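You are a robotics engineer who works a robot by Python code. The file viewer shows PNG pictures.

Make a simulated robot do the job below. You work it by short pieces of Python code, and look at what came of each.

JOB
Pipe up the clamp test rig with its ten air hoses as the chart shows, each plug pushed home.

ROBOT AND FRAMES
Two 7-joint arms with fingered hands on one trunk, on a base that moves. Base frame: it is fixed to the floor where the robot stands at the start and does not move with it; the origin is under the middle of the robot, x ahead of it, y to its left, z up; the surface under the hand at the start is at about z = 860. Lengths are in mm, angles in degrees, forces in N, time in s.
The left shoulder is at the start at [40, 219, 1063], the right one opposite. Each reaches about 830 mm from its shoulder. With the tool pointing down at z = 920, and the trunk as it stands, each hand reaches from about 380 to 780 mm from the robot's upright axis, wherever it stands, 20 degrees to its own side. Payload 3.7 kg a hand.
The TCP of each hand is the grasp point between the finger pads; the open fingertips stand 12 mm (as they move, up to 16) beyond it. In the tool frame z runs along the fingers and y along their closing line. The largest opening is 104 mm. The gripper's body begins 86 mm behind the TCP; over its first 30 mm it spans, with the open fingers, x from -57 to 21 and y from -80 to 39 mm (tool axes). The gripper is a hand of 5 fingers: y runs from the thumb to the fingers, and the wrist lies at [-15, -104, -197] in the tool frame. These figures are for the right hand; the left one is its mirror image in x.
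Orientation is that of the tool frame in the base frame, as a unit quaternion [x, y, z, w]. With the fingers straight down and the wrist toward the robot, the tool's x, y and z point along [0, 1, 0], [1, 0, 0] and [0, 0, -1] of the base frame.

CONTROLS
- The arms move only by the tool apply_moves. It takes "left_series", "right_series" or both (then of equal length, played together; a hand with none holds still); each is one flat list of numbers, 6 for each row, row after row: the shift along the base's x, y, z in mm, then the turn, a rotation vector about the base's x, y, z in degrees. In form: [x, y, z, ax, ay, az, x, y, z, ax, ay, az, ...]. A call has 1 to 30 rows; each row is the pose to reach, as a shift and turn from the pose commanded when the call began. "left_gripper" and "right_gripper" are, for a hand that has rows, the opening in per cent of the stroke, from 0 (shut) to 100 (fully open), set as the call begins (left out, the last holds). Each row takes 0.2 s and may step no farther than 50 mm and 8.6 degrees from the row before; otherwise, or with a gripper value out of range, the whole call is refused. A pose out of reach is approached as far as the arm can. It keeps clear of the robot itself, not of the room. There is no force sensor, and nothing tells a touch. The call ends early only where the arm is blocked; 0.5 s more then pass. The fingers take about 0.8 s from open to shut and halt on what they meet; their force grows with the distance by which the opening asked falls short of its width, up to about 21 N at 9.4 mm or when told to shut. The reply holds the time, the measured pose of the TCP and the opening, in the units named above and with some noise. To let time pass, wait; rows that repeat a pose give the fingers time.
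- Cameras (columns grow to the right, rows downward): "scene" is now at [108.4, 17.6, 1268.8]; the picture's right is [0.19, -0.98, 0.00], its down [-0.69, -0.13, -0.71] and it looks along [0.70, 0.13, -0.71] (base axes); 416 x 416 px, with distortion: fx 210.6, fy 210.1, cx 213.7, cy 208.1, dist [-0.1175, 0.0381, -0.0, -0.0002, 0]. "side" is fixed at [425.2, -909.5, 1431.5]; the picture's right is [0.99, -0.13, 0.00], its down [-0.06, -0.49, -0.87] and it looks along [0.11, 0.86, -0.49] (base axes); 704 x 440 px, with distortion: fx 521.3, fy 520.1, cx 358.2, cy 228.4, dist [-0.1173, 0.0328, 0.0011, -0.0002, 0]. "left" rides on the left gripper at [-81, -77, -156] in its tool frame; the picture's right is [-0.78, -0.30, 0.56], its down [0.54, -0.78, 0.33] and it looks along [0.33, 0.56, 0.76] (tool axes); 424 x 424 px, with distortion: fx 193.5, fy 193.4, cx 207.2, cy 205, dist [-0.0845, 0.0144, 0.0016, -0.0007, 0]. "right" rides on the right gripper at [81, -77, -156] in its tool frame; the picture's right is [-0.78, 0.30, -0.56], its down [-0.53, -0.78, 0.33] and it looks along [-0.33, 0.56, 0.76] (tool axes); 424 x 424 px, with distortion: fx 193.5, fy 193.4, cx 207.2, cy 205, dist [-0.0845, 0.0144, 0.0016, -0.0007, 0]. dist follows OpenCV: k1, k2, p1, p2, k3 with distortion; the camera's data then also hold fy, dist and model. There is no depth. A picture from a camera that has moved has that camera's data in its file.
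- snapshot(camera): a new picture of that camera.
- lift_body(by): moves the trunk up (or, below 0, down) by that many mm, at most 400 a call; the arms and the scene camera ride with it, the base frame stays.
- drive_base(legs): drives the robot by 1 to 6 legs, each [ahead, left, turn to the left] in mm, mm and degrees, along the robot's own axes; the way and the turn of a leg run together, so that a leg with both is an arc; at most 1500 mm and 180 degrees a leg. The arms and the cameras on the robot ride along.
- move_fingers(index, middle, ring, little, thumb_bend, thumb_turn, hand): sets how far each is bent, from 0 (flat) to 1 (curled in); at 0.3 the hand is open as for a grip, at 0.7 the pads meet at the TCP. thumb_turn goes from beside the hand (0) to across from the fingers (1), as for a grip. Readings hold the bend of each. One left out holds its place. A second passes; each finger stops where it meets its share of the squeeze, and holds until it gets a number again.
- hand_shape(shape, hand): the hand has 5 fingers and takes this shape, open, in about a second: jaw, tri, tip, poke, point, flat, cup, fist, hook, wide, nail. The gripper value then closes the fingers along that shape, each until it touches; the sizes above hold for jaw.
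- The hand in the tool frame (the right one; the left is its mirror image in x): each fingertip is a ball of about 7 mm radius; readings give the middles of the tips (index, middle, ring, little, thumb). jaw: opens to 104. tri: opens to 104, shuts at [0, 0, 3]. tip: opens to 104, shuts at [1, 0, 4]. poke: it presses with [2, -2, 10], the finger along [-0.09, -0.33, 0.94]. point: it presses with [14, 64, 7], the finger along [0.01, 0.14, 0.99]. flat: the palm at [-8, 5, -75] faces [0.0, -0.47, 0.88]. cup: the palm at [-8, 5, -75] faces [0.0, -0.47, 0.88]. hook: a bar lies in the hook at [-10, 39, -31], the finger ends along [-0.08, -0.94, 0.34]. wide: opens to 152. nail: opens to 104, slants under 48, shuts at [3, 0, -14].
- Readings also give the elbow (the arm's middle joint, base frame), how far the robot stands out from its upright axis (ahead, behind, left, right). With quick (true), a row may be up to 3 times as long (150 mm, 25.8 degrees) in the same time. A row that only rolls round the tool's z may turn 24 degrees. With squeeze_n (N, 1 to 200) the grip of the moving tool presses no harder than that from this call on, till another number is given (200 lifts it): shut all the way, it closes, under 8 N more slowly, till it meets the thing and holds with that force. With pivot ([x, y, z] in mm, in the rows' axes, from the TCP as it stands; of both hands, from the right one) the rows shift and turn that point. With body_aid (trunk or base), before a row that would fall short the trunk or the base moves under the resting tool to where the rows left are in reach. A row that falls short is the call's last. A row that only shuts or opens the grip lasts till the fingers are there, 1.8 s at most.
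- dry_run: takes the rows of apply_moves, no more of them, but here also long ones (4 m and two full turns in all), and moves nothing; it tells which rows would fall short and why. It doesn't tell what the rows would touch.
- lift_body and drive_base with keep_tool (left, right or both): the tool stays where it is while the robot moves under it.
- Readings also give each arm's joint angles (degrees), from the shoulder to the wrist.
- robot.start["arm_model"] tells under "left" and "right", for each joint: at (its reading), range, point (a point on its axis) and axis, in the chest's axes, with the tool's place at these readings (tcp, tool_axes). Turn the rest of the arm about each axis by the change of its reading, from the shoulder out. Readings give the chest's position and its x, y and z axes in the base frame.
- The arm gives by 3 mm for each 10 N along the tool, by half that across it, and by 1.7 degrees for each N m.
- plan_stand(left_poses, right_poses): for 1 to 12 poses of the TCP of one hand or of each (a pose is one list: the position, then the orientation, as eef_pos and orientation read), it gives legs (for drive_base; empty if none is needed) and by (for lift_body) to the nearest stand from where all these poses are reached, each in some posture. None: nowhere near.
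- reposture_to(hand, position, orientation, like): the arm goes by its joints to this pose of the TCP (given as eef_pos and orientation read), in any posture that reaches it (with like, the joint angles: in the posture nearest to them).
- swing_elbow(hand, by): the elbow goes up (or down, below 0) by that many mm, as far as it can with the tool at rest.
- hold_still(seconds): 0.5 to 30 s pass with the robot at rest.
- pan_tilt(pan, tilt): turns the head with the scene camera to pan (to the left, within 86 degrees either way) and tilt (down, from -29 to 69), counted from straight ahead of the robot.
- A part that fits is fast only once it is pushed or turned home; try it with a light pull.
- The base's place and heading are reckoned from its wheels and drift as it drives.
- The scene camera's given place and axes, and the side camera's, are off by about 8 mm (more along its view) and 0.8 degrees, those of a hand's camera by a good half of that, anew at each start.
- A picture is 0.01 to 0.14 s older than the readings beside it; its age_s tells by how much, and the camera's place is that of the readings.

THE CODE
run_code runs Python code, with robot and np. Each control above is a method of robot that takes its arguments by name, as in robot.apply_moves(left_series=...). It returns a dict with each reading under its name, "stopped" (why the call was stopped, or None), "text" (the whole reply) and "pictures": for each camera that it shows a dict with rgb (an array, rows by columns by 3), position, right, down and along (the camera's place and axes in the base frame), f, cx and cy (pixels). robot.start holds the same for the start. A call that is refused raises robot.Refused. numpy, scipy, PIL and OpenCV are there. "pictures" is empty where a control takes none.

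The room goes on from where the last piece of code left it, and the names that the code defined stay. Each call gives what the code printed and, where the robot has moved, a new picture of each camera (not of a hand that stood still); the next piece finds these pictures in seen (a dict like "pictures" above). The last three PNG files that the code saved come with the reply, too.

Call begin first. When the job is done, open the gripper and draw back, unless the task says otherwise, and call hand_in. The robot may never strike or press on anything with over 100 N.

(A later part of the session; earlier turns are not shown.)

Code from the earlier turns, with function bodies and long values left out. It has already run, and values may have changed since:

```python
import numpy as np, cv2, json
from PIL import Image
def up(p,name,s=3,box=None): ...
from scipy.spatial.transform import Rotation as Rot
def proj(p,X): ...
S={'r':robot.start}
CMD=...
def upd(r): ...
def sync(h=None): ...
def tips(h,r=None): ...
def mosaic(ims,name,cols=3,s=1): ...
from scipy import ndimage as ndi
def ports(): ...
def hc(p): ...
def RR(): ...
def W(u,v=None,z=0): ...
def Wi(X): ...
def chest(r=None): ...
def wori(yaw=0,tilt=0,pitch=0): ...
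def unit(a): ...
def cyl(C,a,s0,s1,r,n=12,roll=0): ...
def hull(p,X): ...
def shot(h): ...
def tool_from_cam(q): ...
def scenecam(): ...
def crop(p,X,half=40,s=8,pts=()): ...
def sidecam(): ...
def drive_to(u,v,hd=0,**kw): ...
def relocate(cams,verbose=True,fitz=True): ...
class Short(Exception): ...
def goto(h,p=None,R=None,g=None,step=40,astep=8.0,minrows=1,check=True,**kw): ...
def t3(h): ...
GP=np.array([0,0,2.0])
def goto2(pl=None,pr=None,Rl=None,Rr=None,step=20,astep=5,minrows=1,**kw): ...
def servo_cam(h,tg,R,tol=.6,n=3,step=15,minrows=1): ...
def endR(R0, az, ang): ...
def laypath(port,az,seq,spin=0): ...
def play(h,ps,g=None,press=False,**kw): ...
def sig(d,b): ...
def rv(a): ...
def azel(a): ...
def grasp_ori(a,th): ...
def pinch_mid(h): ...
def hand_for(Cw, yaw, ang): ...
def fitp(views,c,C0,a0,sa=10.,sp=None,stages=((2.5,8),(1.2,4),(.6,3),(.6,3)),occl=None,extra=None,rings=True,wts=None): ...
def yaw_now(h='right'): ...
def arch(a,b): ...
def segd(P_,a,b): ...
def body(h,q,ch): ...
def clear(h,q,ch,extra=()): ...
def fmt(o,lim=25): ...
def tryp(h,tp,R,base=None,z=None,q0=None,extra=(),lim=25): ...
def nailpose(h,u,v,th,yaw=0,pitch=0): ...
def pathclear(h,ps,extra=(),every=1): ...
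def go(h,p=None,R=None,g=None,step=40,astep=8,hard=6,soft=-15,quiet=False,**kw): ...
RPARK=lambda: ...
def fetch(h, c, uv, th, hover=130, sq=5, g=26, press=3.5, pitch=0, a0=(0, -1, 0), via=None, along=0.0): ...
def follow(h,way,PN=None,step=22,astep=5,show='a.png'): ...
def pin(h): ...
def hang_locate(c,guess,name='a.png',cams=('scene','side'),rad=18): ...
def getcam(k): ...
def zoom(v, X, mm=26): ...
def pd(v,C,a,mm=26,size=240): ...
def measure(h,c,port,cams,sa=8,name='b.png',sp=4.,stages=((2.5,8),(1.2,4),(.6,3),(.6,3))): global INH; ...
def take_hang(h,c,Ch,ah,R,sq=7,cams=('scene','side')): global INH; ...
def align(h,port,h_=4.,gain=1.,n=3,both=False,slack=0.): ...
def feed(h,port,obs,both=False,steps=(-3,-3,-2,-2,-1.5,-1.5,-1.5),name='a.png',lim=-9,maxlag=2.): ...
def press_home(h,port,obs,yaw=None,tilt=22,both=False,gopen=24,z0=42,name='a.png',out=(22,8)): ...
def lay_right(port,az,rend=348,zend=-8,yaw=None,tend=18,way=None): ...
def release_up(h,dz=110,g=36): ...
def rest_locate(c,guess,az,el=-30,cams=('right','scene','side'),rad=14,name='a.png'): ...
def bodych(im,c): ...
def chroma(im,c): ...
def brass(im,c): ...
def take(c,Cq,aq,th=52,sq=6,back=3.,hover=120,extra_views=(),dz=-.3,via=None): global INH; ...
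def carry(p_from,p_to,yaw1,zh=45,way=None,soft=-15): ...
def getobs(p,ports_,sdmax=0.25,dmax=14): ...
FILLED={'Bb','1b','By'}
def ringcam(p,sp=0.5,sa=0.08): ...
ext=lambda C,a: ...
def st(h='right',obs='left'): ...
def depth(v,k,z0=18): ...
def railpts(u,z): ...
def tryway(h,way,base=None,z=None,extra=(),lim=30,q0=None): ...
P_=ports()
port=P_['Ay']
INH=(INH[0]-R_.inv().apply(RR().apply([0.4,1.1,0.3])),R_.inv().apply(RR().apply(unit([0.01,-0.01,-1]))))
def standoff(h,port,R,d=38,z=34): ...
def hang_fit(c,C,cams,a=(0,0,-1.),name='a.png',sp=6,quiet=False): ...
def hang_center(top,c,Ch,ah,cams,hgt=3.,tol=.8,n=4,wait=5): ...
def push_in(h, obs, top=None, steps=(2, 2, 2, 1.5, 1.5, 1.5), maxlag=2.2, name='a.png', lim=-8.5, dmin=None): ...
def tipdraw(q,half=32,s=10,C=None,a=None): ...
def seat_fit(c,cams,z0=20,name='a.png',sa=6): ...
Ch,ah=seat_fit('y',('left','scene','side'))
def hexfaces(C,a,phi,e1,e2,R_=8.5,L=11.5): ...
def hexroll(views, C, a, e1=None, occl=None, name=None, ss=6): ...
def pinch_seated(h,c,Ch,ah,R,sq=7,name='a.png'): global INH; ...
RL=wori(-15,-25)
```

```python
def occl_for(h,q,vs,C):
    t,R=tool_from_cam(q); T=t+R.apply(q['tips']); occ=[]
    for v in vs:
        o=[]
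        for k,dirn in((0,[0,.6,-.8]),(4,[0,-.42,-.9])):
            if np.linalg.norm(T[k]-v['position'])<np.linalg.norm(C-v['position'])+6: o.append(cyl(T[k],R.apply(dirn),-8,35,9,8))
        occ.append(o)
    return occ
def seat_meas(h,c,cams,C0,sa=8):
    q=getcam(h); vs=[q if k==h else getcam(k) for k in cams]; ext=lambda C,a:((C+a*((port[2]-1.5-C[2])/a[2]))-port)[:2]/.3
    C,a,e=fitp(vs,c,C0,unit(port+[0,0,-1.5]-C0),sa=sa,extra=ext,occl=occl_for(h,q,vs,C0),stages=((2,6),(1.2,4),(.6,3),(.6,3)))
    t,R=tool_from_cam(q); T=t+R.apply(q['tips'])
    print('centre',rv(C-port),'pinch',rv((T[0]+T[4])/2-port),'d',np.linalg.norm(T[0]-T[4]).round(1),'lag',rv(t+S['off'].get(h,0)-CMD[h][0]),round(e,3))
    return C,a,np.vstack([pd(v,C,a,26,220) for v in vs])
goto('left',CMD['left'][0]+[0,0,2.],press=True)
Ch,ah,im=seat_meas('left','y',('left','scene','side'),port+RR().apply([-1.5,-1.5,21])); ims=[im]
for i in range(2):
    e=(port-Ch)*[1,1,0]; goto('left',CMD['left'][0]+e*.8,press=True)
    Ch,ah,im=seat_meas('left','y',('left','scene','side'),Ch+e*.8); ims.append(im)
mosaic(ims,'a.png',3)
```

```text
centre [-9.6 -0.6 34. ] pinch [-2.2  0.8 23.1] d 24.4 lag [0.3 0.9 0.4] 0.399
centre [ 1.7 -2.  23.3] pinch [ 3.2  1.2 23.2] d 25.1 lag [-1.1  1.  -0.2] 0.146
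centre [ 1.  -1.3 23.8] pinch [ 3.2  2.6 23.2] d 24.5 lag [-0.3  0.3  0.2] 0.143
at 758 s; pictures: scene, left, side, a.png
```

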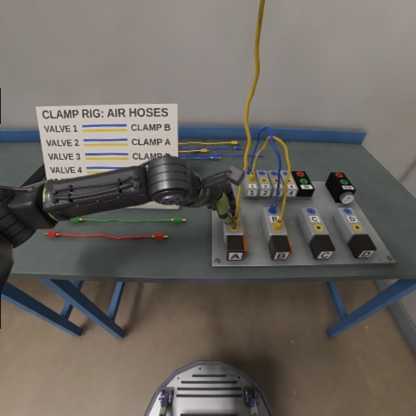

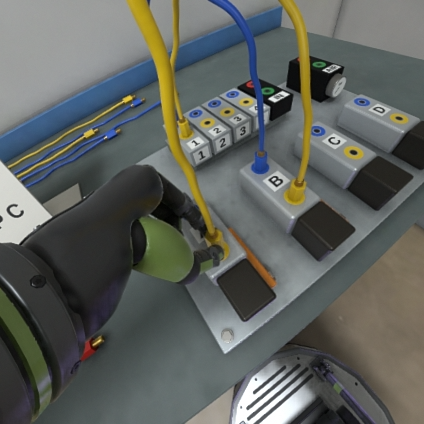

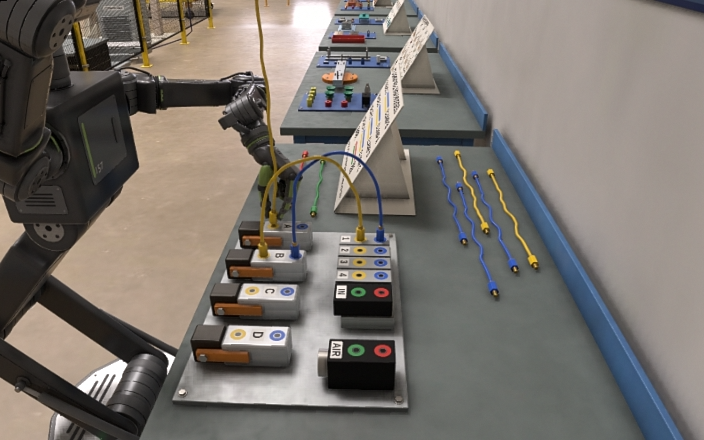

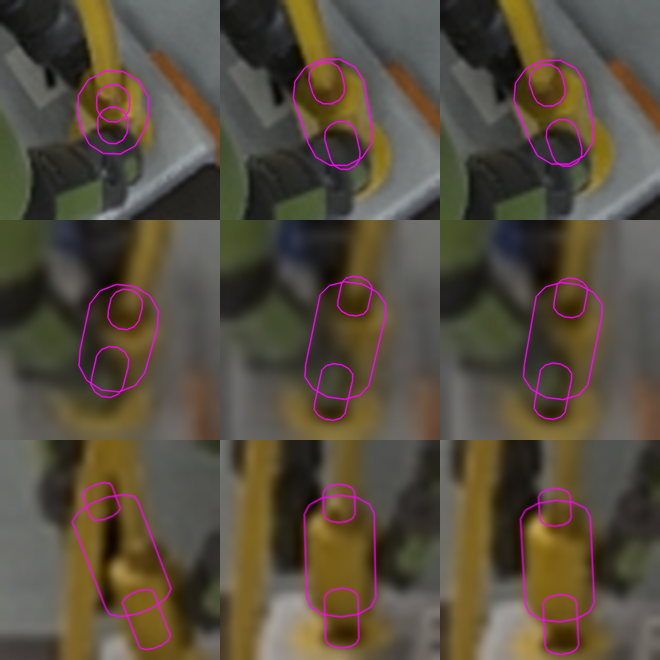

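```python
goto('right',CMD['right'][0]+[0,0,1.5],minrows=2)
goto('left',g=28,minrows=5); upd(robot.hold_still(seconds=1))
Ch,ah,im=seat_meas('left','y',('left','scene','side'),port+RR().apply([0.5,-1,23]),sa=5)
q=getcam('left'); Image.fromarray(im).save('b.png'); Image.fromarray(tipdraw(q,30,8,Ch,ah)).save('a.png')
```

```text
centre [ 1.3 -0.7 22.4] pinch [ 6.3  3.3 21.7] d 45.2 lag [ 0.6  0.3 -0.2] 0.126
at 762 s; pictures: scene, left, side, b.png, a.png
```

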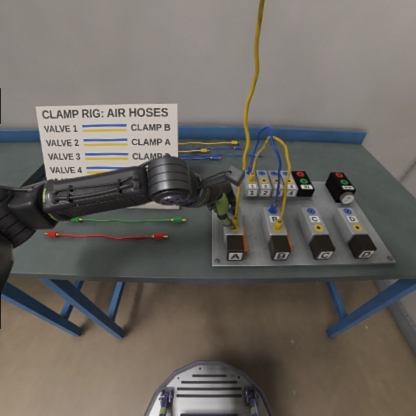

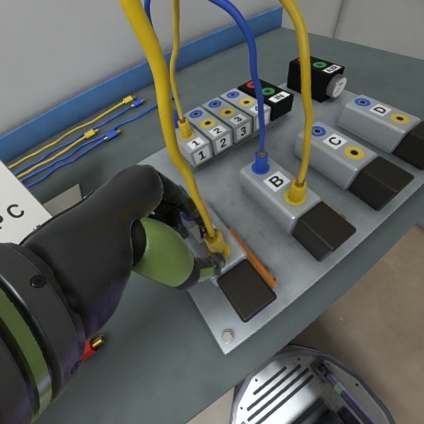

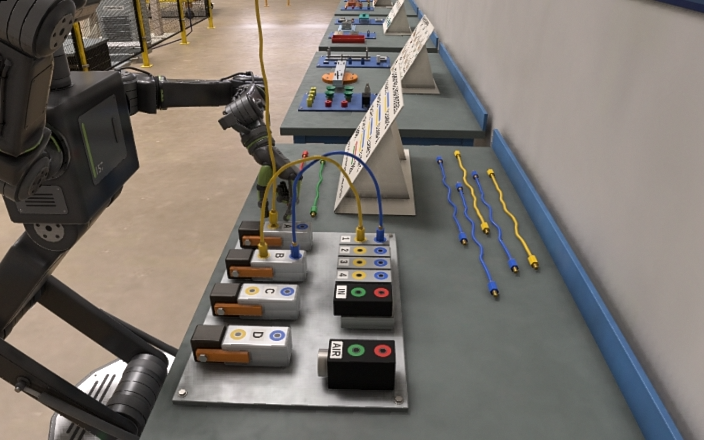

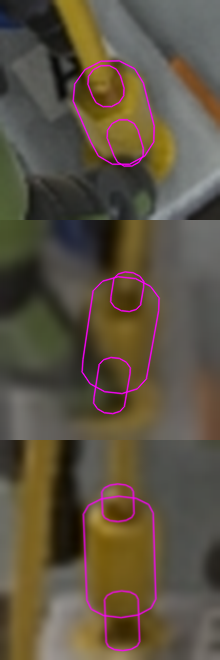

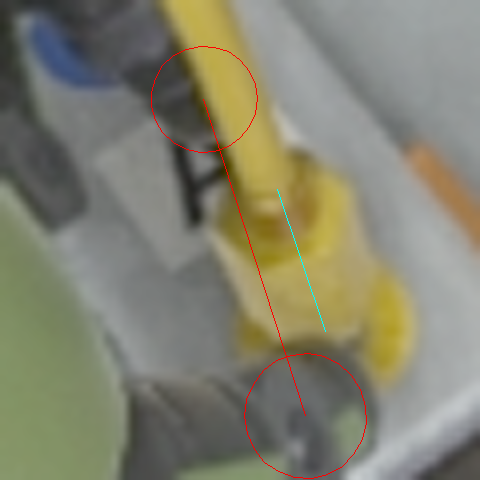

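```python
pinch_seated('left','y',Ch,ah,RL,name='b.png')
def wiggle_in(h,obs,top=None,want=-6.8,name='a.png',maxit=22,r=1.3):
    q=getcam(h); t,R=tool_from_cam(q); off=CMD[h][0]-t; C=t+R.apply(INH[0]); z0=C[2]; zt=0; T=tips(h); d0=np.linalg.norm(T[0]-T[4]); log=[]; ims=[]
    pat=[(0,0),(0,1),(0,-1),(1,0),(-1,0),(1,1),(-1,-1),(1,-1),(-1,1),(0,2),(0,-2)]; k=0; lag=0; ctr=port.copy(); stuck=0
    for it in range(maxit):
        dep=(C-port)[2]-24
        if lag>1.5:
            if dep<want: break
            k+=1
            if k>=len(pat): break
        elif k: ctr=ctr+RR().apply([*pat[k],0])*r*.7; k=0
        e=np.clip((ctr+RR().apply([*pat[k],0])*r-C)*[1,1,0]*.8,-2,2); dz=0 if (it==0 and np.linalg.norm(e)>1) else np.clip(2.1-lag,-1,1.6)
        if top:
            wz=(C[2]-z0)-(.7 if lag<1 else 0); goto2(*[CMD[x][0]+(e+[0,0,-dz] if x==h else [0,0,wz-zt]) for x in('left','right')]); zt=wz
        else: goto(h,CMD[h][0]+e+[0,0,-dz],press=True)
        q=getcam(h); t,R=tool_from_cam(q); C=t+R.apply(INH[0]); lag=(t+off-CMD[h][0])[2]; T=tips(h); d=np.linalg.norm(T[0]-T[4])
        log.append(f"{rv(C-port-[0,0,24])} l{lag:.1f} d{d:.1f}")
        ims.append(np.vstack([pd(v,C,np.array([0,0,-1.]),size=220) for v in [q]+[getcam(x) for x in obs]]))
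        if (C-port)[2]-24<-9 or d<d0-2.5: break
    print('in:',' | '.join(log))
    if name: ims=[ims[0],ims[len(ims)//2],ims[-1]]; mosaic(ims,name,len(ims))
    return round((C-port)[2]-24,1),round(lag,1),round(d,1)
print(wiggle_in('left',('side',),top='right'))
```

```text
resid [-0.7  0.5  0.3]
op 11.0 i [-1.5 10.9  4.1] m [  8.9  -2.8 -56.9] t [  0.5 -14.2   3.3]
tips [12.4 -4.6 24.2] [-11.3   4.   24. ] d 25.2
in: [ 0.7  0.2 -1.5] l0.2 d25.2 | [ 0.7  0.1 -1.6] l1.6 d25.2 | [-0.1 -0.1 -2.5] l1.2 d25.2 | [-0.3  1.8 -2.8] l1.8 d25.2 | [-0.4  1.7 -2.9] l2.1 d25.2 | [-0.1  0.3 -2.8] l2.1 d25.2 | [ 1.   0.5 -3.3] l1.6 d25.2 | [-0.4  0.5 -3.3] l2.1 d25.2 | [ 0.3  1.8 -3.2] l2.3 d25.2 | [-0.3  0.  -3.7] l1.5 d25.2 | [ 0.9  0.3 -4.6] l1.2 d25.2 | [ 0.9  0.2 -5. ] l1.7 d25.2 | [ 0.8  0.2 -5.2] l1.9 d25.2 | [ 0.9 -0.5 -5.7] l1.6 d25.2 | [ 1.3  0.1 -5.7] l2.1 d24.5 | [ 1.1  0.1 -5.8] l2.0 d24.5 | [ 1.4  0.7 -6. ] l1.8 d24.5 | [ 0.7  0.  -5.8] l2.4 d24.5 | [ 0.8 -0.9 -6. ] l1.8 d24.5 | [ 0.3 -0.2 -6.5] l1.7 d24.5 | [ 0.4  1.1 -6.6] l1.9 d24.5 | [ 0.1  0.4 -6.4] l2.3 d24.5
(np.float64(-6.4), np.float64(2.3), np.float64(24.5))
at 778 s; pictures: scene, right, left, side, b.png, a.png
```

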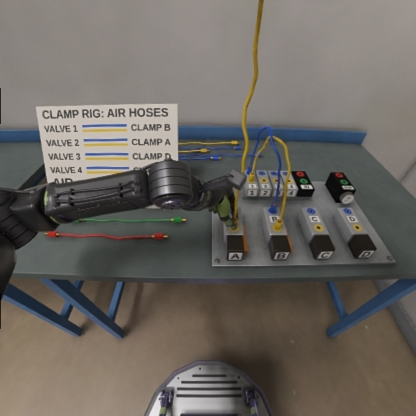

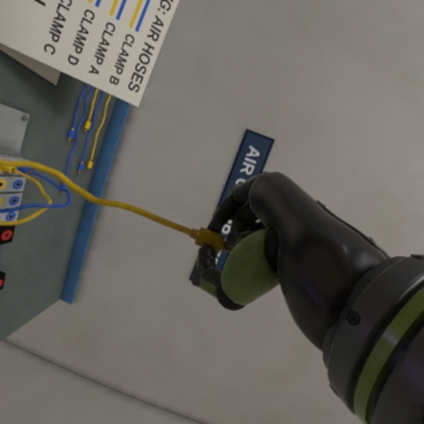

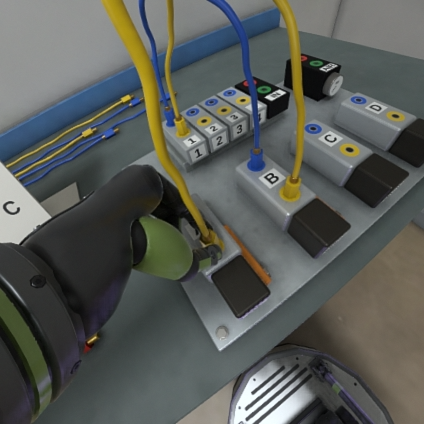

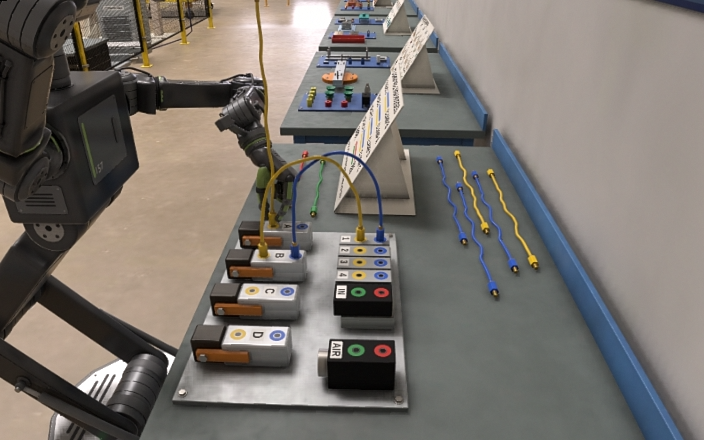

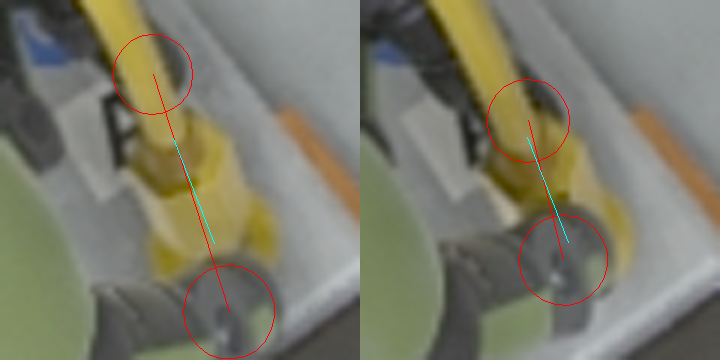

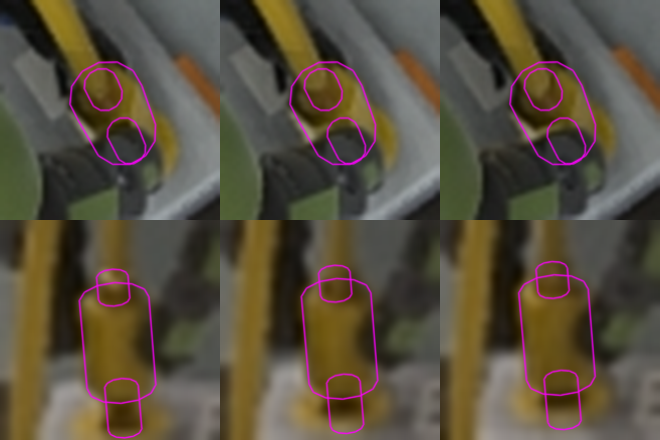

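```python
press_home('left',port,'side',both=True)
```

```text
press [(42.9, 3.6), (41.0, 4.8), (40.5, 7.3), (39.6, 8.4), (35.8, 6.6), (35.6, 8.4), (35.2, 9.9)] op 0.2 i [-1.7  5.6  4.5] m [  9.3  -2.9 -55. ] t [ -1.1 -10.2   4.2]
at 793 s; pictures: scene, right, left, side, a.png
```

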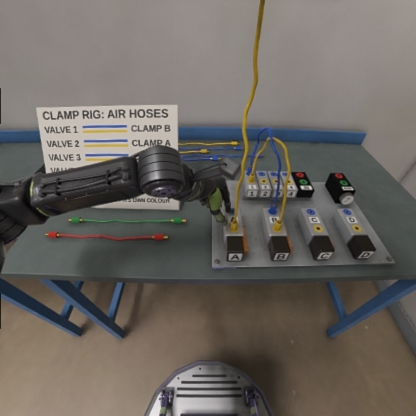

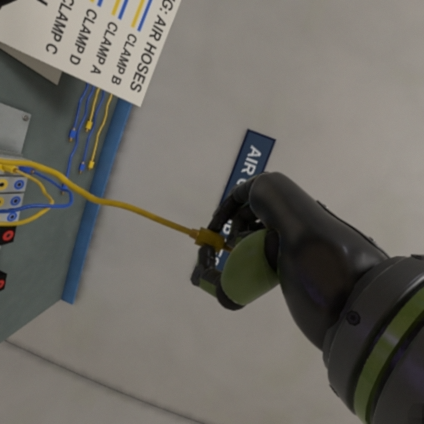

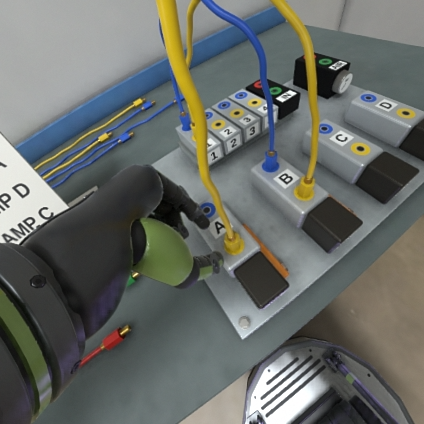

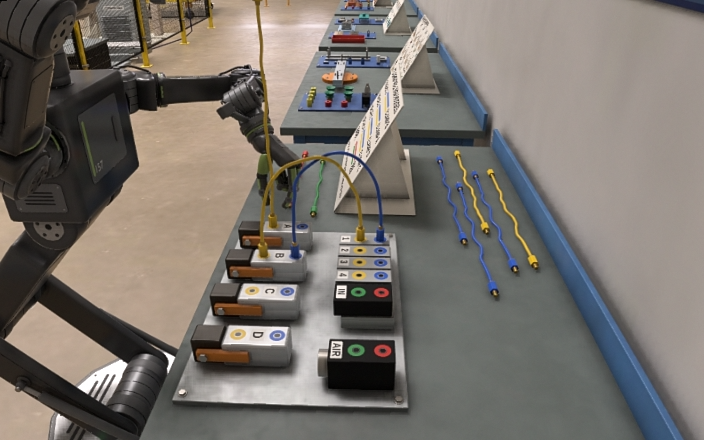

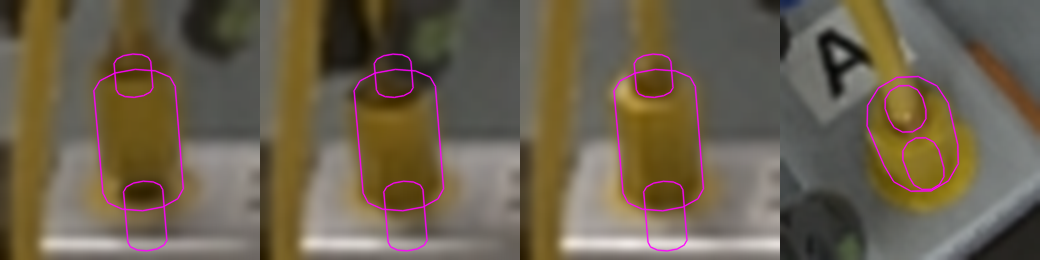

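```python
FILLED.add('Ay')
go('left',CMD['left'][0]+RR().apply([-20,110,60])); go('left',W(-290,330,220),wori(-10,-25))
def taketest(port,az,base,z,extra=(),r=345,th=52,el=-30,zz=-45):
    A=Wi(port); a=RR().apply([np.cos(np.radians(az))*np.cos(np.radians(el)),np.sin(np.radians(az))*np.cos(np.radians(el)),np.sin(np.radians(el))])
    C=W(A[0]+r*np.cos(np.radians(az)),A[1]+r*np.sin(np.radians(az)),zz); R=grasp_ori(a,th)
    return tryp('right',C-R.apply(GP),R,base=base,z=z,extra=extra,lim=40)
for az,b,z in[(-12,(-500,0),1150),(-12,(-500,-20,15),1150)]:
    print(az,b); tryway('right',lay_right(port,az),b,z,q0=S['r']['right_joint angles']); print(' take',taketest(port,az,b,z))
    R=wori(30,38); print(' 2y',tryp('right',P_['2y']+[0,0,22],R,base=b,z=z,lim=40))
    print(' obs',tryp('left',W(5,135,55),wori(-45,0,22),base=b,z=z,lim=40,extra=[('Ay','2y')]))
```

```text
-12 (-500, 0)
(-150, 50, 410, 57, -58) clear [148, 9, -82, 103, 84, -90, 20]
(-81, 36, 371, 64, -48) clear [135, 17, -84, 103, 82, -79, 13]
(-22, 23, 316, 71, -36) clear [123, 22, -85, 97, 86, -69, 0]
(36, 11, 241, 78, -22) clear [109, 23, -84, 83, 98, -64, -21]
(78, 2, 163, 78, -8) clear [99, 18, -84, 65, 107, -66, -34]
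(105, -4, 88, 78, 5) clear [91, 8, -83, 40, 115, -74, -48]
(118, -7, 23, 78, 15) short13 clear [87, -11, -81, 6, 121, -85, -69]
(122, -8, -20, 78, 18) short30 clear [82, -6, -86, 6, 126, -81, -66]
 take By1y:cam35 j4=70
 2y blk:knuck22 Bb1b:knuck37 j4=105
 obs chart:palmB2 j4=115
-12 (-500, -20, 15)
(-150, 50, 410, 57, -58) clear [150, 14, -86, 106, 86, -100, 25]
(-81, 36, 371, 64, -48) clear [139, 26, -87, 109, 83, -88, 19]
(-22, 23, 316, 71, -36) clear [127, 35, -87, 107, 84, -76, 9]
(36, 11, 241, 78, -22) clear [113, 40, -88, 97, 94, -66, -10]
(78, 2, 163, 78, -8) clear [102, 39, -88, 83, 104, -63, -22]
(105, -4, 88, 78, 5) clear [92, 35, -87, 66, 114, -66, -34]
(118, -7, 23, 78, 15) clear [84, 28, -86, 47, 122, -71, -45]
(122, -8, -20, 78, 18) clear [80, 23, -85, 37, 124, -73, -52]
 take By1y:cam35 j4=87
 2y blk:knuck22 Bb1b:knuck37 j4=118
 obs chart:palmB2 j4=101
at 796 s; pictures: scene, left, side
```

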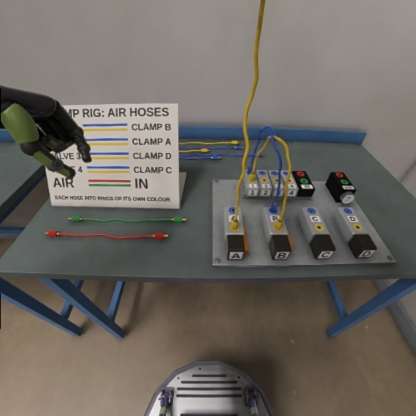

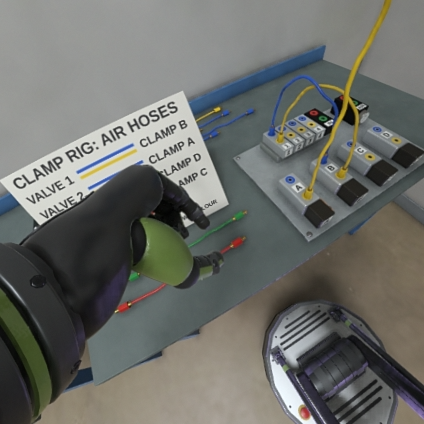

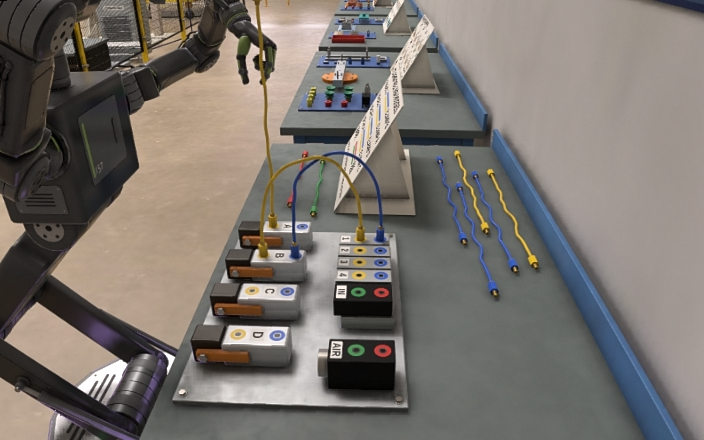

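```python
way=lay_right(port,-12)
follow('right',way[:1],show=None)
upd(robot.lift_body(by=45,keep_tool='right')); sync()
drive_to(-500,-20,15,keep_tool='right'); print(t3('right'),Wi(pin('right')),chest()[0])
relocate([scenecam(),hc(shot('left')),sidecam()])
follow('right',way[1:])
```

```text
26.5 
base [-500.1  -19.2   15.1]
op 10.1 i [  3.2  12.7 -13.2] m [ -8.7  -3.  -54.6] t [  2.5 -13.8 -14.8] [-151.4   51.6  409.9] [  96.7  -11.1 1149.6]
relocate [9, 4, 15] [-2.1  2.7  0.2  0.2] 8.3
relocate [8, 5, 15] [0.  0.2 0.  0. ] 9.1
26.5 26.9 26.9 26.9 26.7 26.7 26.7
at 816 s; pictures: scene, right, left, side, a.png
```

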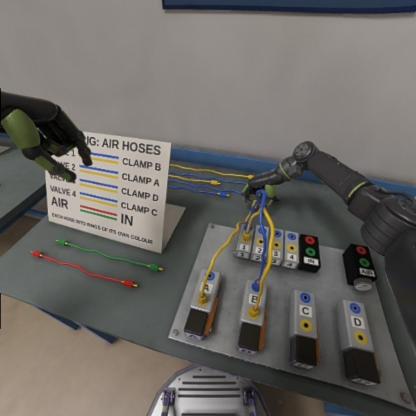

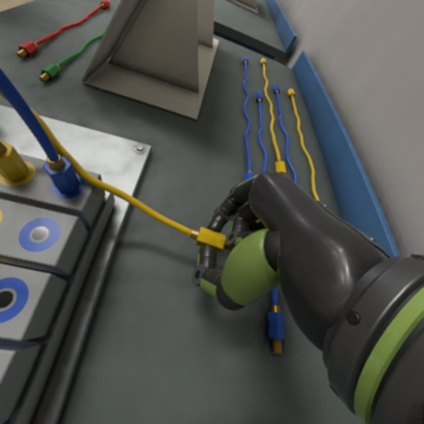

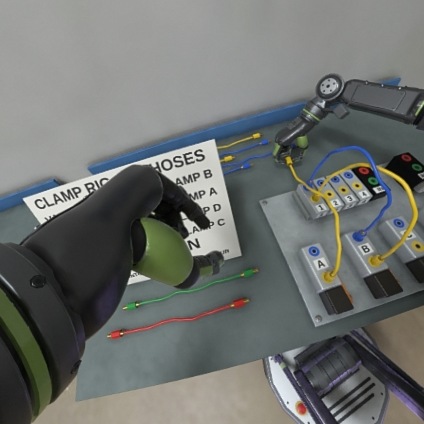

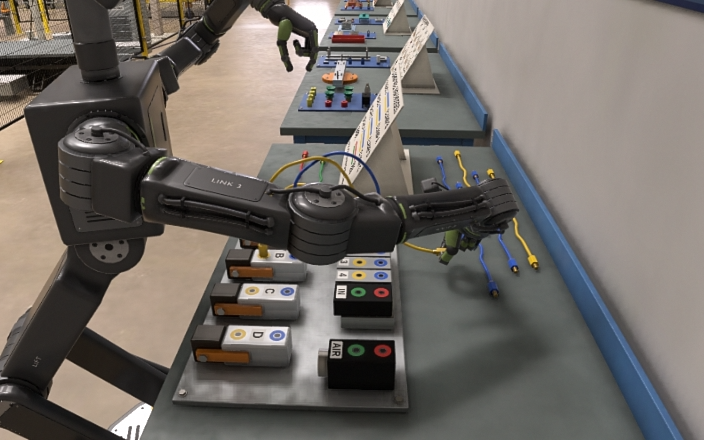

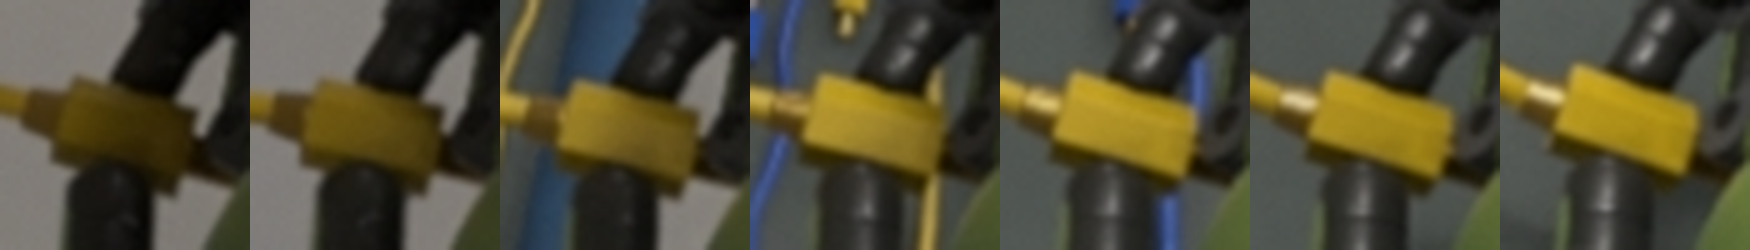

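```python
release_up('right')
upd(robot.hand_shape(shape='tip',hand='right')); goto('right',g=28,minrows=3)
go('right',W(110,-40,110),wori(72,-15))
go('left',W(-80,150,190),wori(-40,-5,15),g=15)
mosaic([crop(getcam(v),W(118,-8,-40),40,4) for v in ('right','scene','side','left')],'b.png',4)
Cq,aq,vs=rest_locate('y',W(115,-8,-45),-12,cams=('right','left','side'),rad=9)
```

```text
rest [131.2 -17.4 -52.4] (np.float64(-13.1), np.float64(-26.0)) [0.7 0.2 0.7] 0.125
at 826 s; pictures: scene, right, left, side, b.png, a.png
```

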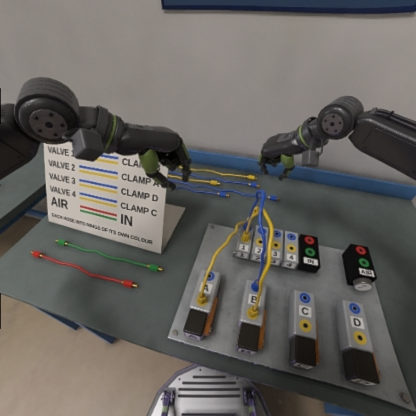

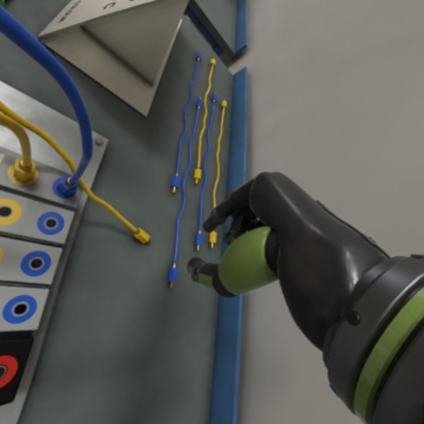

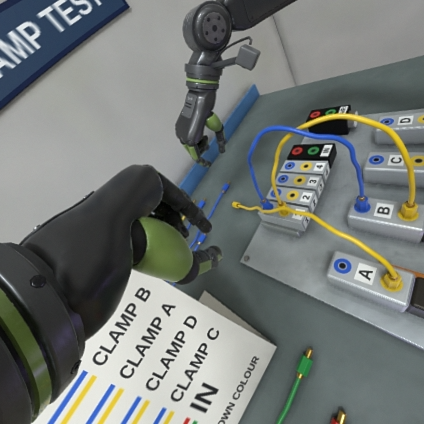

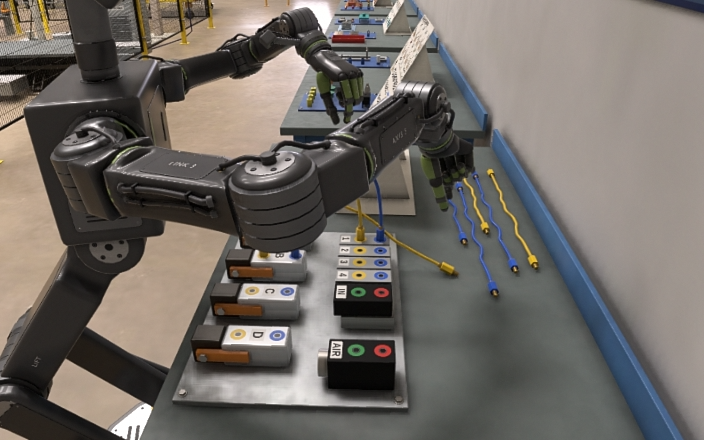

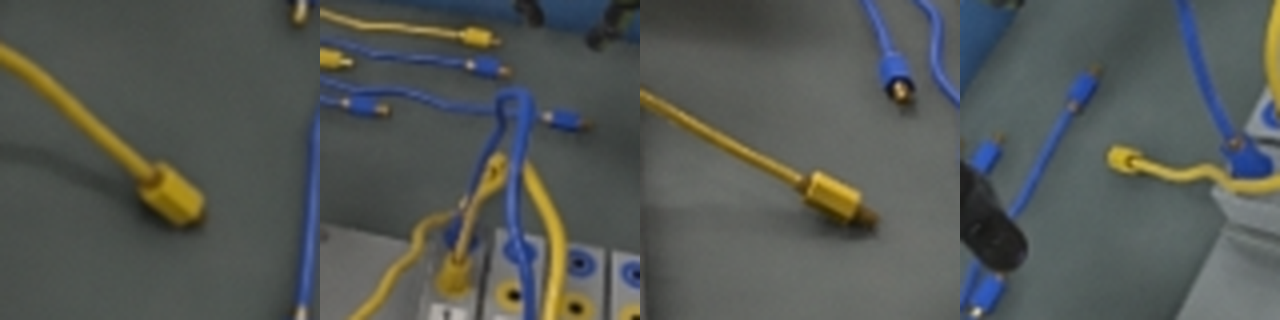

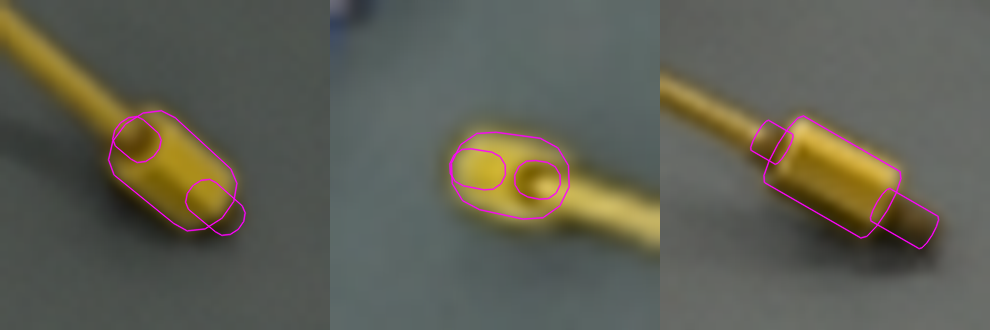

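```python
ph=hexroll(vs,Cq,aq,e1=np.cross([0,0,1],aq),name=None)
def take(c,Cq,aq,th=52,sq=7,back=3.,hover=90,cams=('side',),via=None,roll=0,deep=.6,h='right'):
    global INH
    def O(a): return Rot.from_rotvec(-a*np.radians(roll))*grasp_ori(a,th)
    R=O(aq); G=np.array([1.,0,3.5])-deep*np.array([np.cos(np.radians(th)),0,np.sin(np.radians(th))])
    if via is not None: go(h,via,R,g=28)
    if hover: go(h,Cq+[0,0,hover]+R.apply([0,0,-20]),R,g=28)
    go(h,Cq+[0,0,12]+R.apply([0,0,-22]),R,step=25,g=28)
    q=getcam(h); t,Rm=tool_from_cam(q); S['off'][h]=np.clip(CMD[h][0]-t,-4,4)
    C1,a1,e=fitp([q]+[getcam(k) if isinstance(k,str) else k for k in cams],c,Cq,aq,sa=3,sp=np.array([3,3,.7])); print('refit',C1-Cq,azel(a1),round(e,3),q.get('fit',[0])[0])
    ims=[pd(q,C1,a1,size=300)]
    if np.linalg.norm(C1-Cq)>6: mosaic(ims,'a.png'); raise Short('plug moved')
    R=O(a1); tg=C1-back*a1-R.apply(G)
    q,e=servo_cam(h,tg,R,tol=.6,n=4); t,Rm=tool_from_cam(q)
    C2,a2,e=fitp([q],c,C1,a1,sa=1,sp=np.array([1.,1.,.3]),stages=((1.2,4),(.6,3)),occl=occl_for(h,q,[q],C1)); d=C2-back*a2-Rm.apply(G)-t; print('resid (tool)',Rm.inv().apply(d))
    if .8<np.linalg.norm(d)<3.5: goto(h,CMD[h][0]+d*.8); q=getcam(h); t,Rm=tool_from_cam(q)
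    ims.append(tipdraw(q,30,5,C2,a2))
    goto(h,g=0,minrows=5,squeeze_n=sq); print(t3(h))
    INH=(Rm.inv().apply(C2-t),Rm.inv().apply(a2)); INH[0][1]=pinch_mid(h)[1]
    goto(h,CMD[h][0]+[0,0,20],step=10); print(t3(h)); q=getcam(h); t,Rm=tool_from_cam(q); ims.append(tipdraw(q,30,5,t+Rm.apply(INH[0]),Rm.apply(INH[1])))
    mosaic(ims,'a.png',3); print('INH',INH)
go('left',W(-40,120,150),wori(-45,0,22),g=15); go('left',W(0,118,60),wori(-45,0,22))
take('y',Cq,aq,th=52,cams=(vs[2],))
```

```text
flat at 27.0 [(-30.0, 6.2), (27.0, 11.0)]
refit [ 0.1  0.5 -1.1] (np.float64(-12.8), np.float64(-23.7)) 0.144 1
resid (tool) [ 1.4 -1.  -2.4]
op 10.7 i [ 1.2 12.4  4.1] m [ -9.1  -2.8 -55. ] t [  0.3 -14.    3.5]
op 10.6 i [ 1.2 12.4  4.1] m [ -7.9  -3.1 -54.3] t [  0.7 -12.9   3.6]
INH (array([-0.5, -0.8,  6.3]), array([-0.6,  0. ,  0.8]))
at 837 s; pictures: scene, right, left, side, a.png
```

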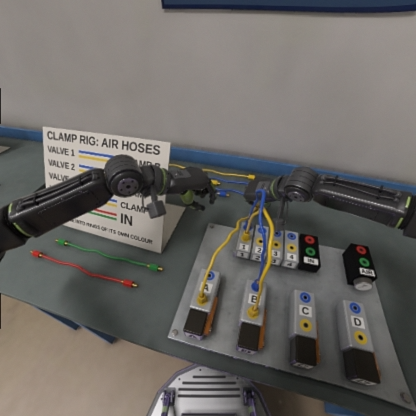

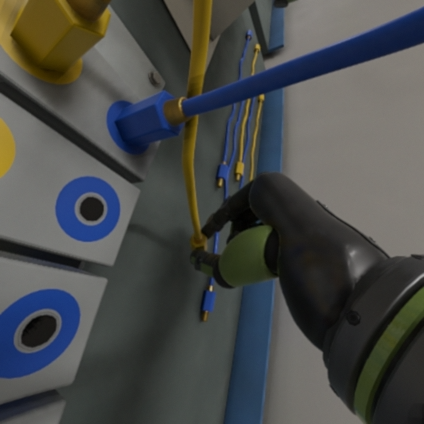

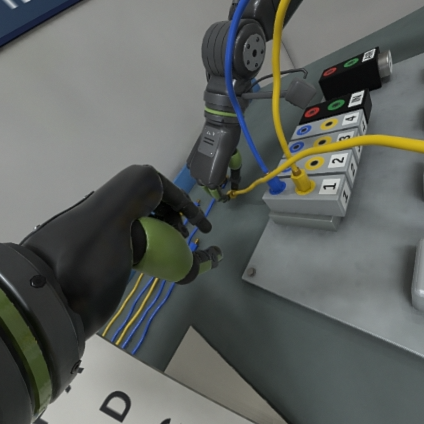

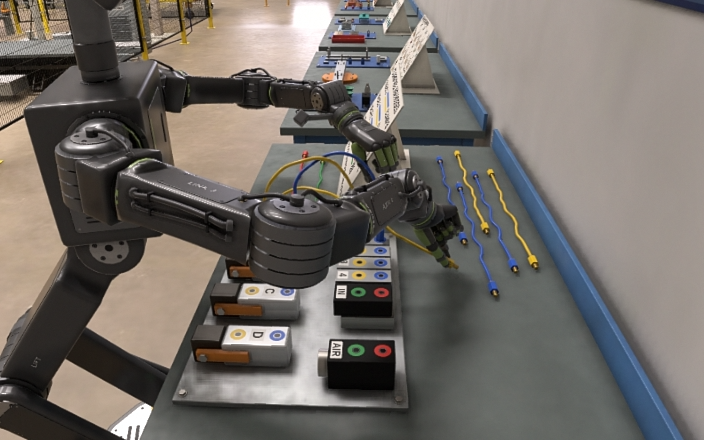

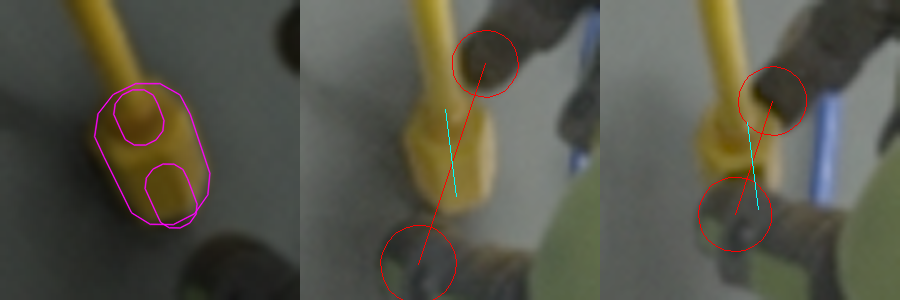

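```python
goto('right',CMD['right'][0]+[0,0,-19],step=10); goto('right',g=28,minrows=5)
go('right',CMD['right'][0]+CMD['right'][1].apply([0,0,-25])+[0,0,15],step=15)
vs=[getcam(k) for k in('right','side','left')]
Cq,aq,e=fitp(vs,'y',Cq,aq,sa=6); print(Wi(Cq),azel(aq),e)
ph=hexroll(vs,Cq,aq,e1=np.cross([0,0,1],aq),name='b.png')
def take(c,Cq,aq,th=52,sq=7,back=3.,hover=90,cams=('side',),via=None,roll=0,deep=.6,h='right',g=25):
    global INH
    def O(a): return Rot.from_rotvec(-a*np.radians(roll))*grasp_ori(a,th)
    R=O(aq); G=np.array([1.,0,3.7])-deep*np.array([np.sin(np.radians(th)),0,np.cos(np.radians(th))])
    if via is not None: go(h,via,R,g=g)
    if hover: go(h,Cq+[0,0,hover]+R.apply([0,0,-20]),R,g=g)
    go(h,Cq+[0,0,12]+R.apply([0,0,-22]),R,step=25,g=g,soft=-30)
    q=getcam(h); t,Rm=tool_from_cam(q); S['off'][h]=np.clip(CMD[h][0]-t,-4,4)
    C1,a1,e=fitp([q]+[getcam(k) if isinstance(k,str) else k for k in cams],c,Cq,aq,sa=2,sp=np.array([2,2,.5])); print('refit',C1-Cq,azel(a1),round(e,3),q.get('fit',[0])[0])
    ims=[pd(q,C1,a1,size=300)]
    if np.linalg.norm(C1-Cq)>6: mosaic(ims,'a.png'); raise Short('plug moved')
    R=O(a1); tg=C1-back*a1-R.apply(G)
    q,e=servo_cam(h,tg,R,tol=.6,n=4); t,Rm=tool_from_cam(q)
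    vd_=unit(C1-q['position']); ext=lambda C,a:np.r_[(C-C1)@vd_/.05]
    C2,a2,e=fitp([q],c,C1,a1,sa=.5,sp=np.array([1.,1.,1.]),stages=((1.2,4),(.6,3)),occl=occl_for(h,q,[q],C1),extra=ext); d=C2-back*a2-Rm.apply(G)-t; print('resid (tool)',Rm.inv().apply(d))
    if .8<np.linalg.norm(d)<3.5: goto(h,CMD[h][0]+d*.8); q=getcam(h); t,Rm=tool_from_cam(q)
    ims.append(tipdraw(q,30,5,C2,a2))
    goto(h,g=0,minrows=5,squeeze_n=sq); print(t3(h))
    INH=(Rm.inv().apply(C2-t),Rm.inv().apply(a2)); INH[0][1]=pinch_mid(h)[1]
    goto(h,CMD[h][0]+[0,0,20],step=10); print(t3(h)); q=getcam(h); t,Rm=tool_from_cam(q); ims.append(tipdraw(q,30,5,t+Rm.apply(INH[0]),Rm.apply(INH[1])))
    mosaic(ims,'a.png',3); print('INH',INH)
R=Rot.from_rotvec(-aq*np.radians(22))*grasp_ori(aq,52); print(tryp('right',Cq-3*aq-R.apply([1,0,3.5]),R,lim=40,q0=S['r']['right_joint angles']))
```

```text
[129.8 -18.  -53.5] (np.float64(-14.1), np.float64(-22.8)) 0.12175922161335831
flat at -30.0 [(-30.0, 17.7), (-27.0, 14.5), (27.0, 1.8)]
By1y:cam20 Bb1b:cam28 table:knuck29 j4=82
at 841 s; pictures: scene, right, side, b.png
```

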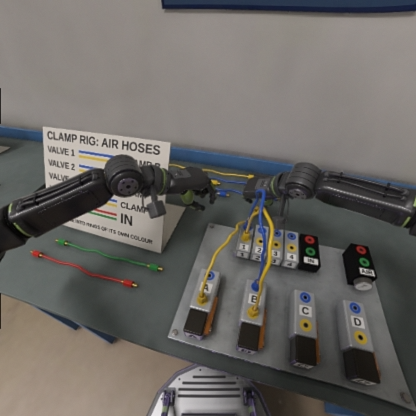

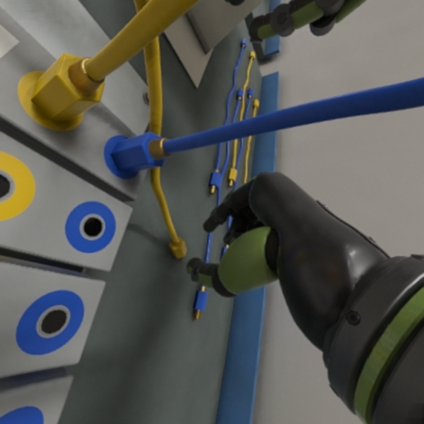

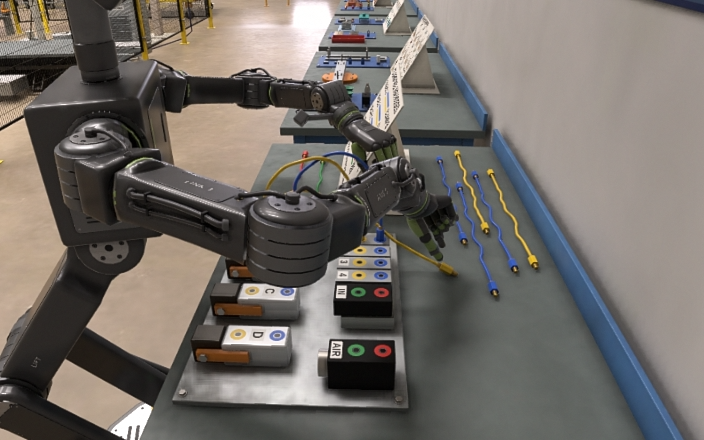

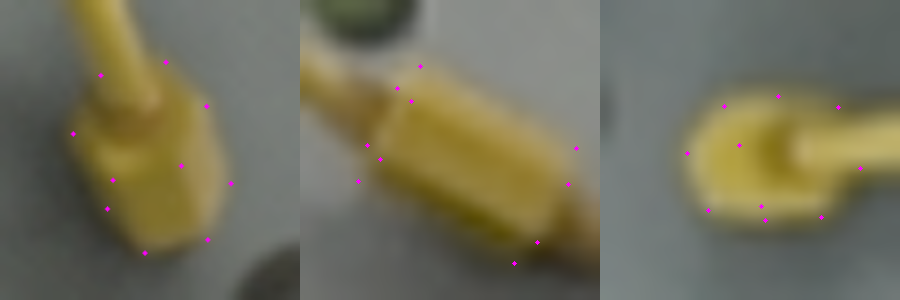

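```python
take('y',Cq,aq,th=52,cams=(vs[1],vs[2]),roll=20,g=23,back=3.5,hover=0,sq=8)
```

```text
refit [-0.2  0.   0. ] (np.float64(-14.1), np.float64(-22.4)) 0.117 1
resid (tool) [ 0.3 -0.1 -0.2]
op 12.6 i [ 2.4 12.2  4.4] m [ -7.9  -3.3 -57.3] t [  0.8 -12.9   3. ]
op 10.6 i [ 1.  12.1  3.2] m [ -9.7  -2.2 -59.3] t [  0.8 -12.9   3. ]
INH (array([-1.4, -0.4,  5.9]), array([-0.6,  0. ,  0.8]))
at 847 s; pictures: scene, right, side, a.png
```

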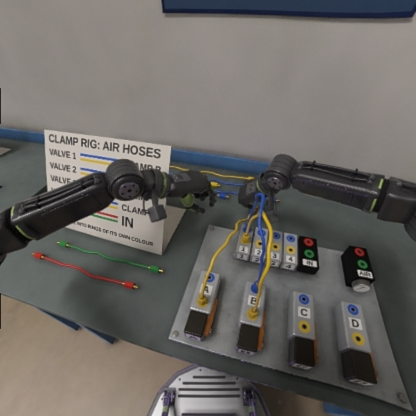

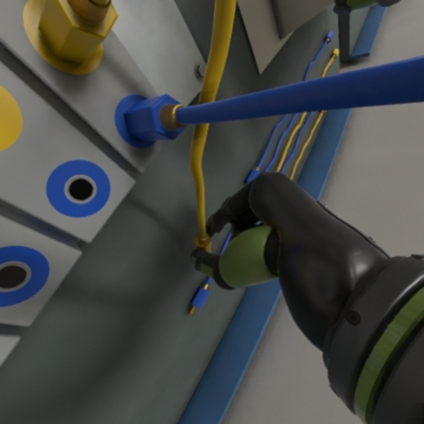

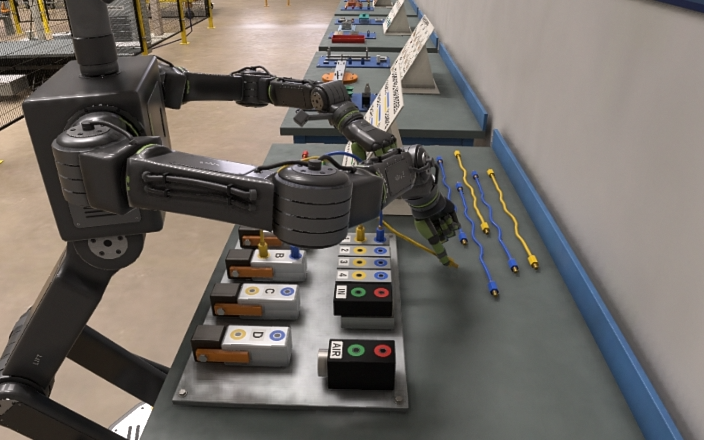

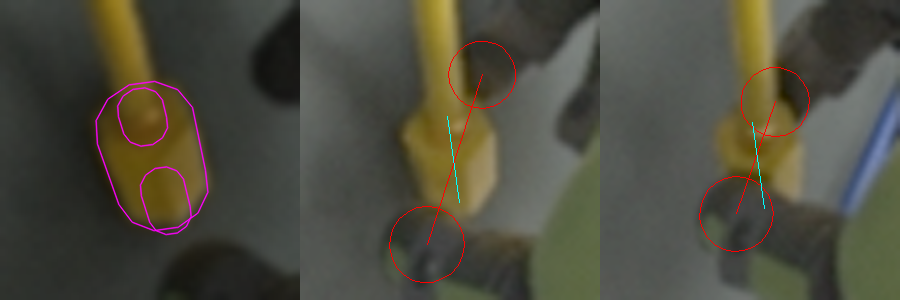

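```python
go('left',W(-20,125,110),wori(-45,0,22))
P_=ports(); port=P_['2y']
ims=carry(P_['Ay'],port,30,soft=-40,way=[(.1,0,30,.1,.1),(.3,0,120,.2,.15),(.55,.1,190,.35,.25),(.75,.7,190,.55,.5),(.9,1.15,130,.75,.8),(1,1.05,80,.92,1),(1,1,48,1,1)])
mosaic(ims,'a.png',7)
go('left',W(0,118,60),wori(-45,0,22))
```

```text
25.0 25.0 25.0 25.0 25.3 25.3 25.3
at 858 s; pictures: scene, right, side, a.png
```

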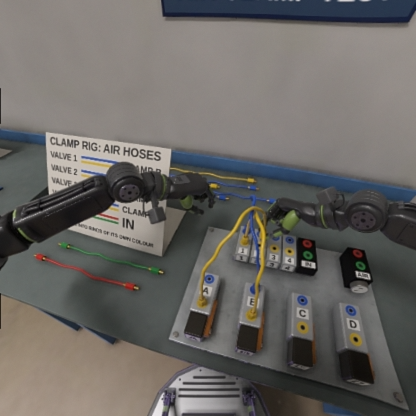

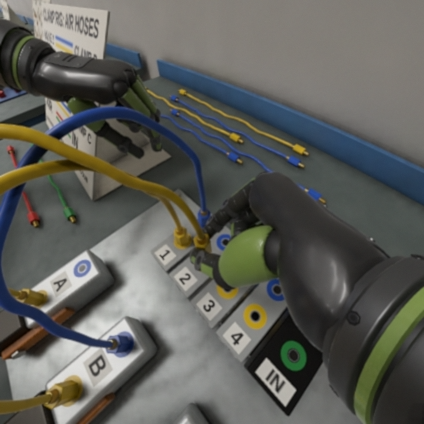

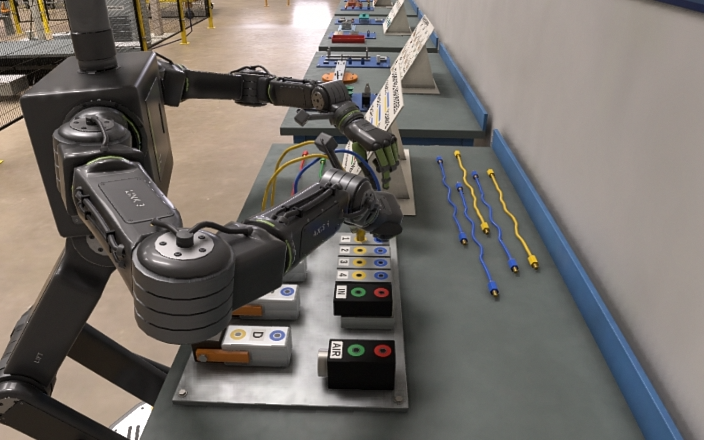

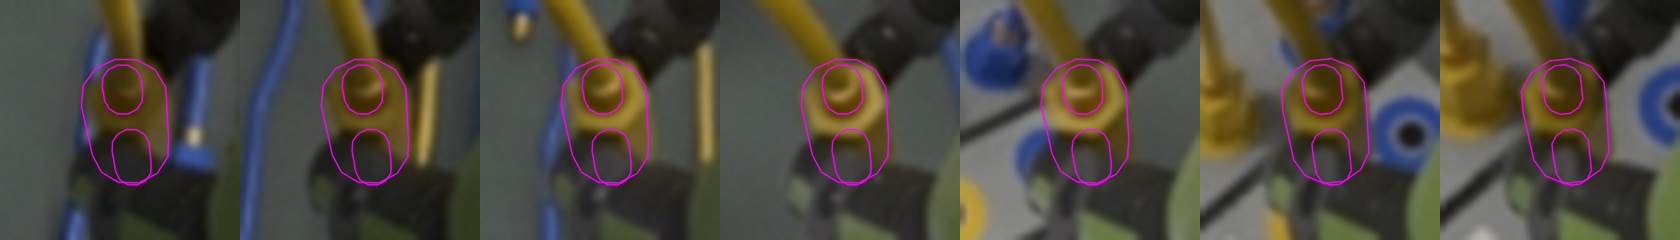

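```python
INH0=(INH[0].copy(),INH[1].copy())
print(align('right',port,12,0))
measure('right','y',port,('left','right','scene'),sa=5,sp=2,stages=((1.5,5),(1.,4),(.6,3),(.6,3)))
up(getcam('left'),'a.png',2)
```

```text
[-0.   0.4 -0.6]
meas tip-port [ 0.1 -1.6 13.6] lean [ 1.2 -1.8] moved [-0.5 -0.4  0.9] INH [-0.9 -1.   5.1] e 0.147 [1, 3, 10]
at 859 s; pictures: scene, right, side, b.png, a.png
```

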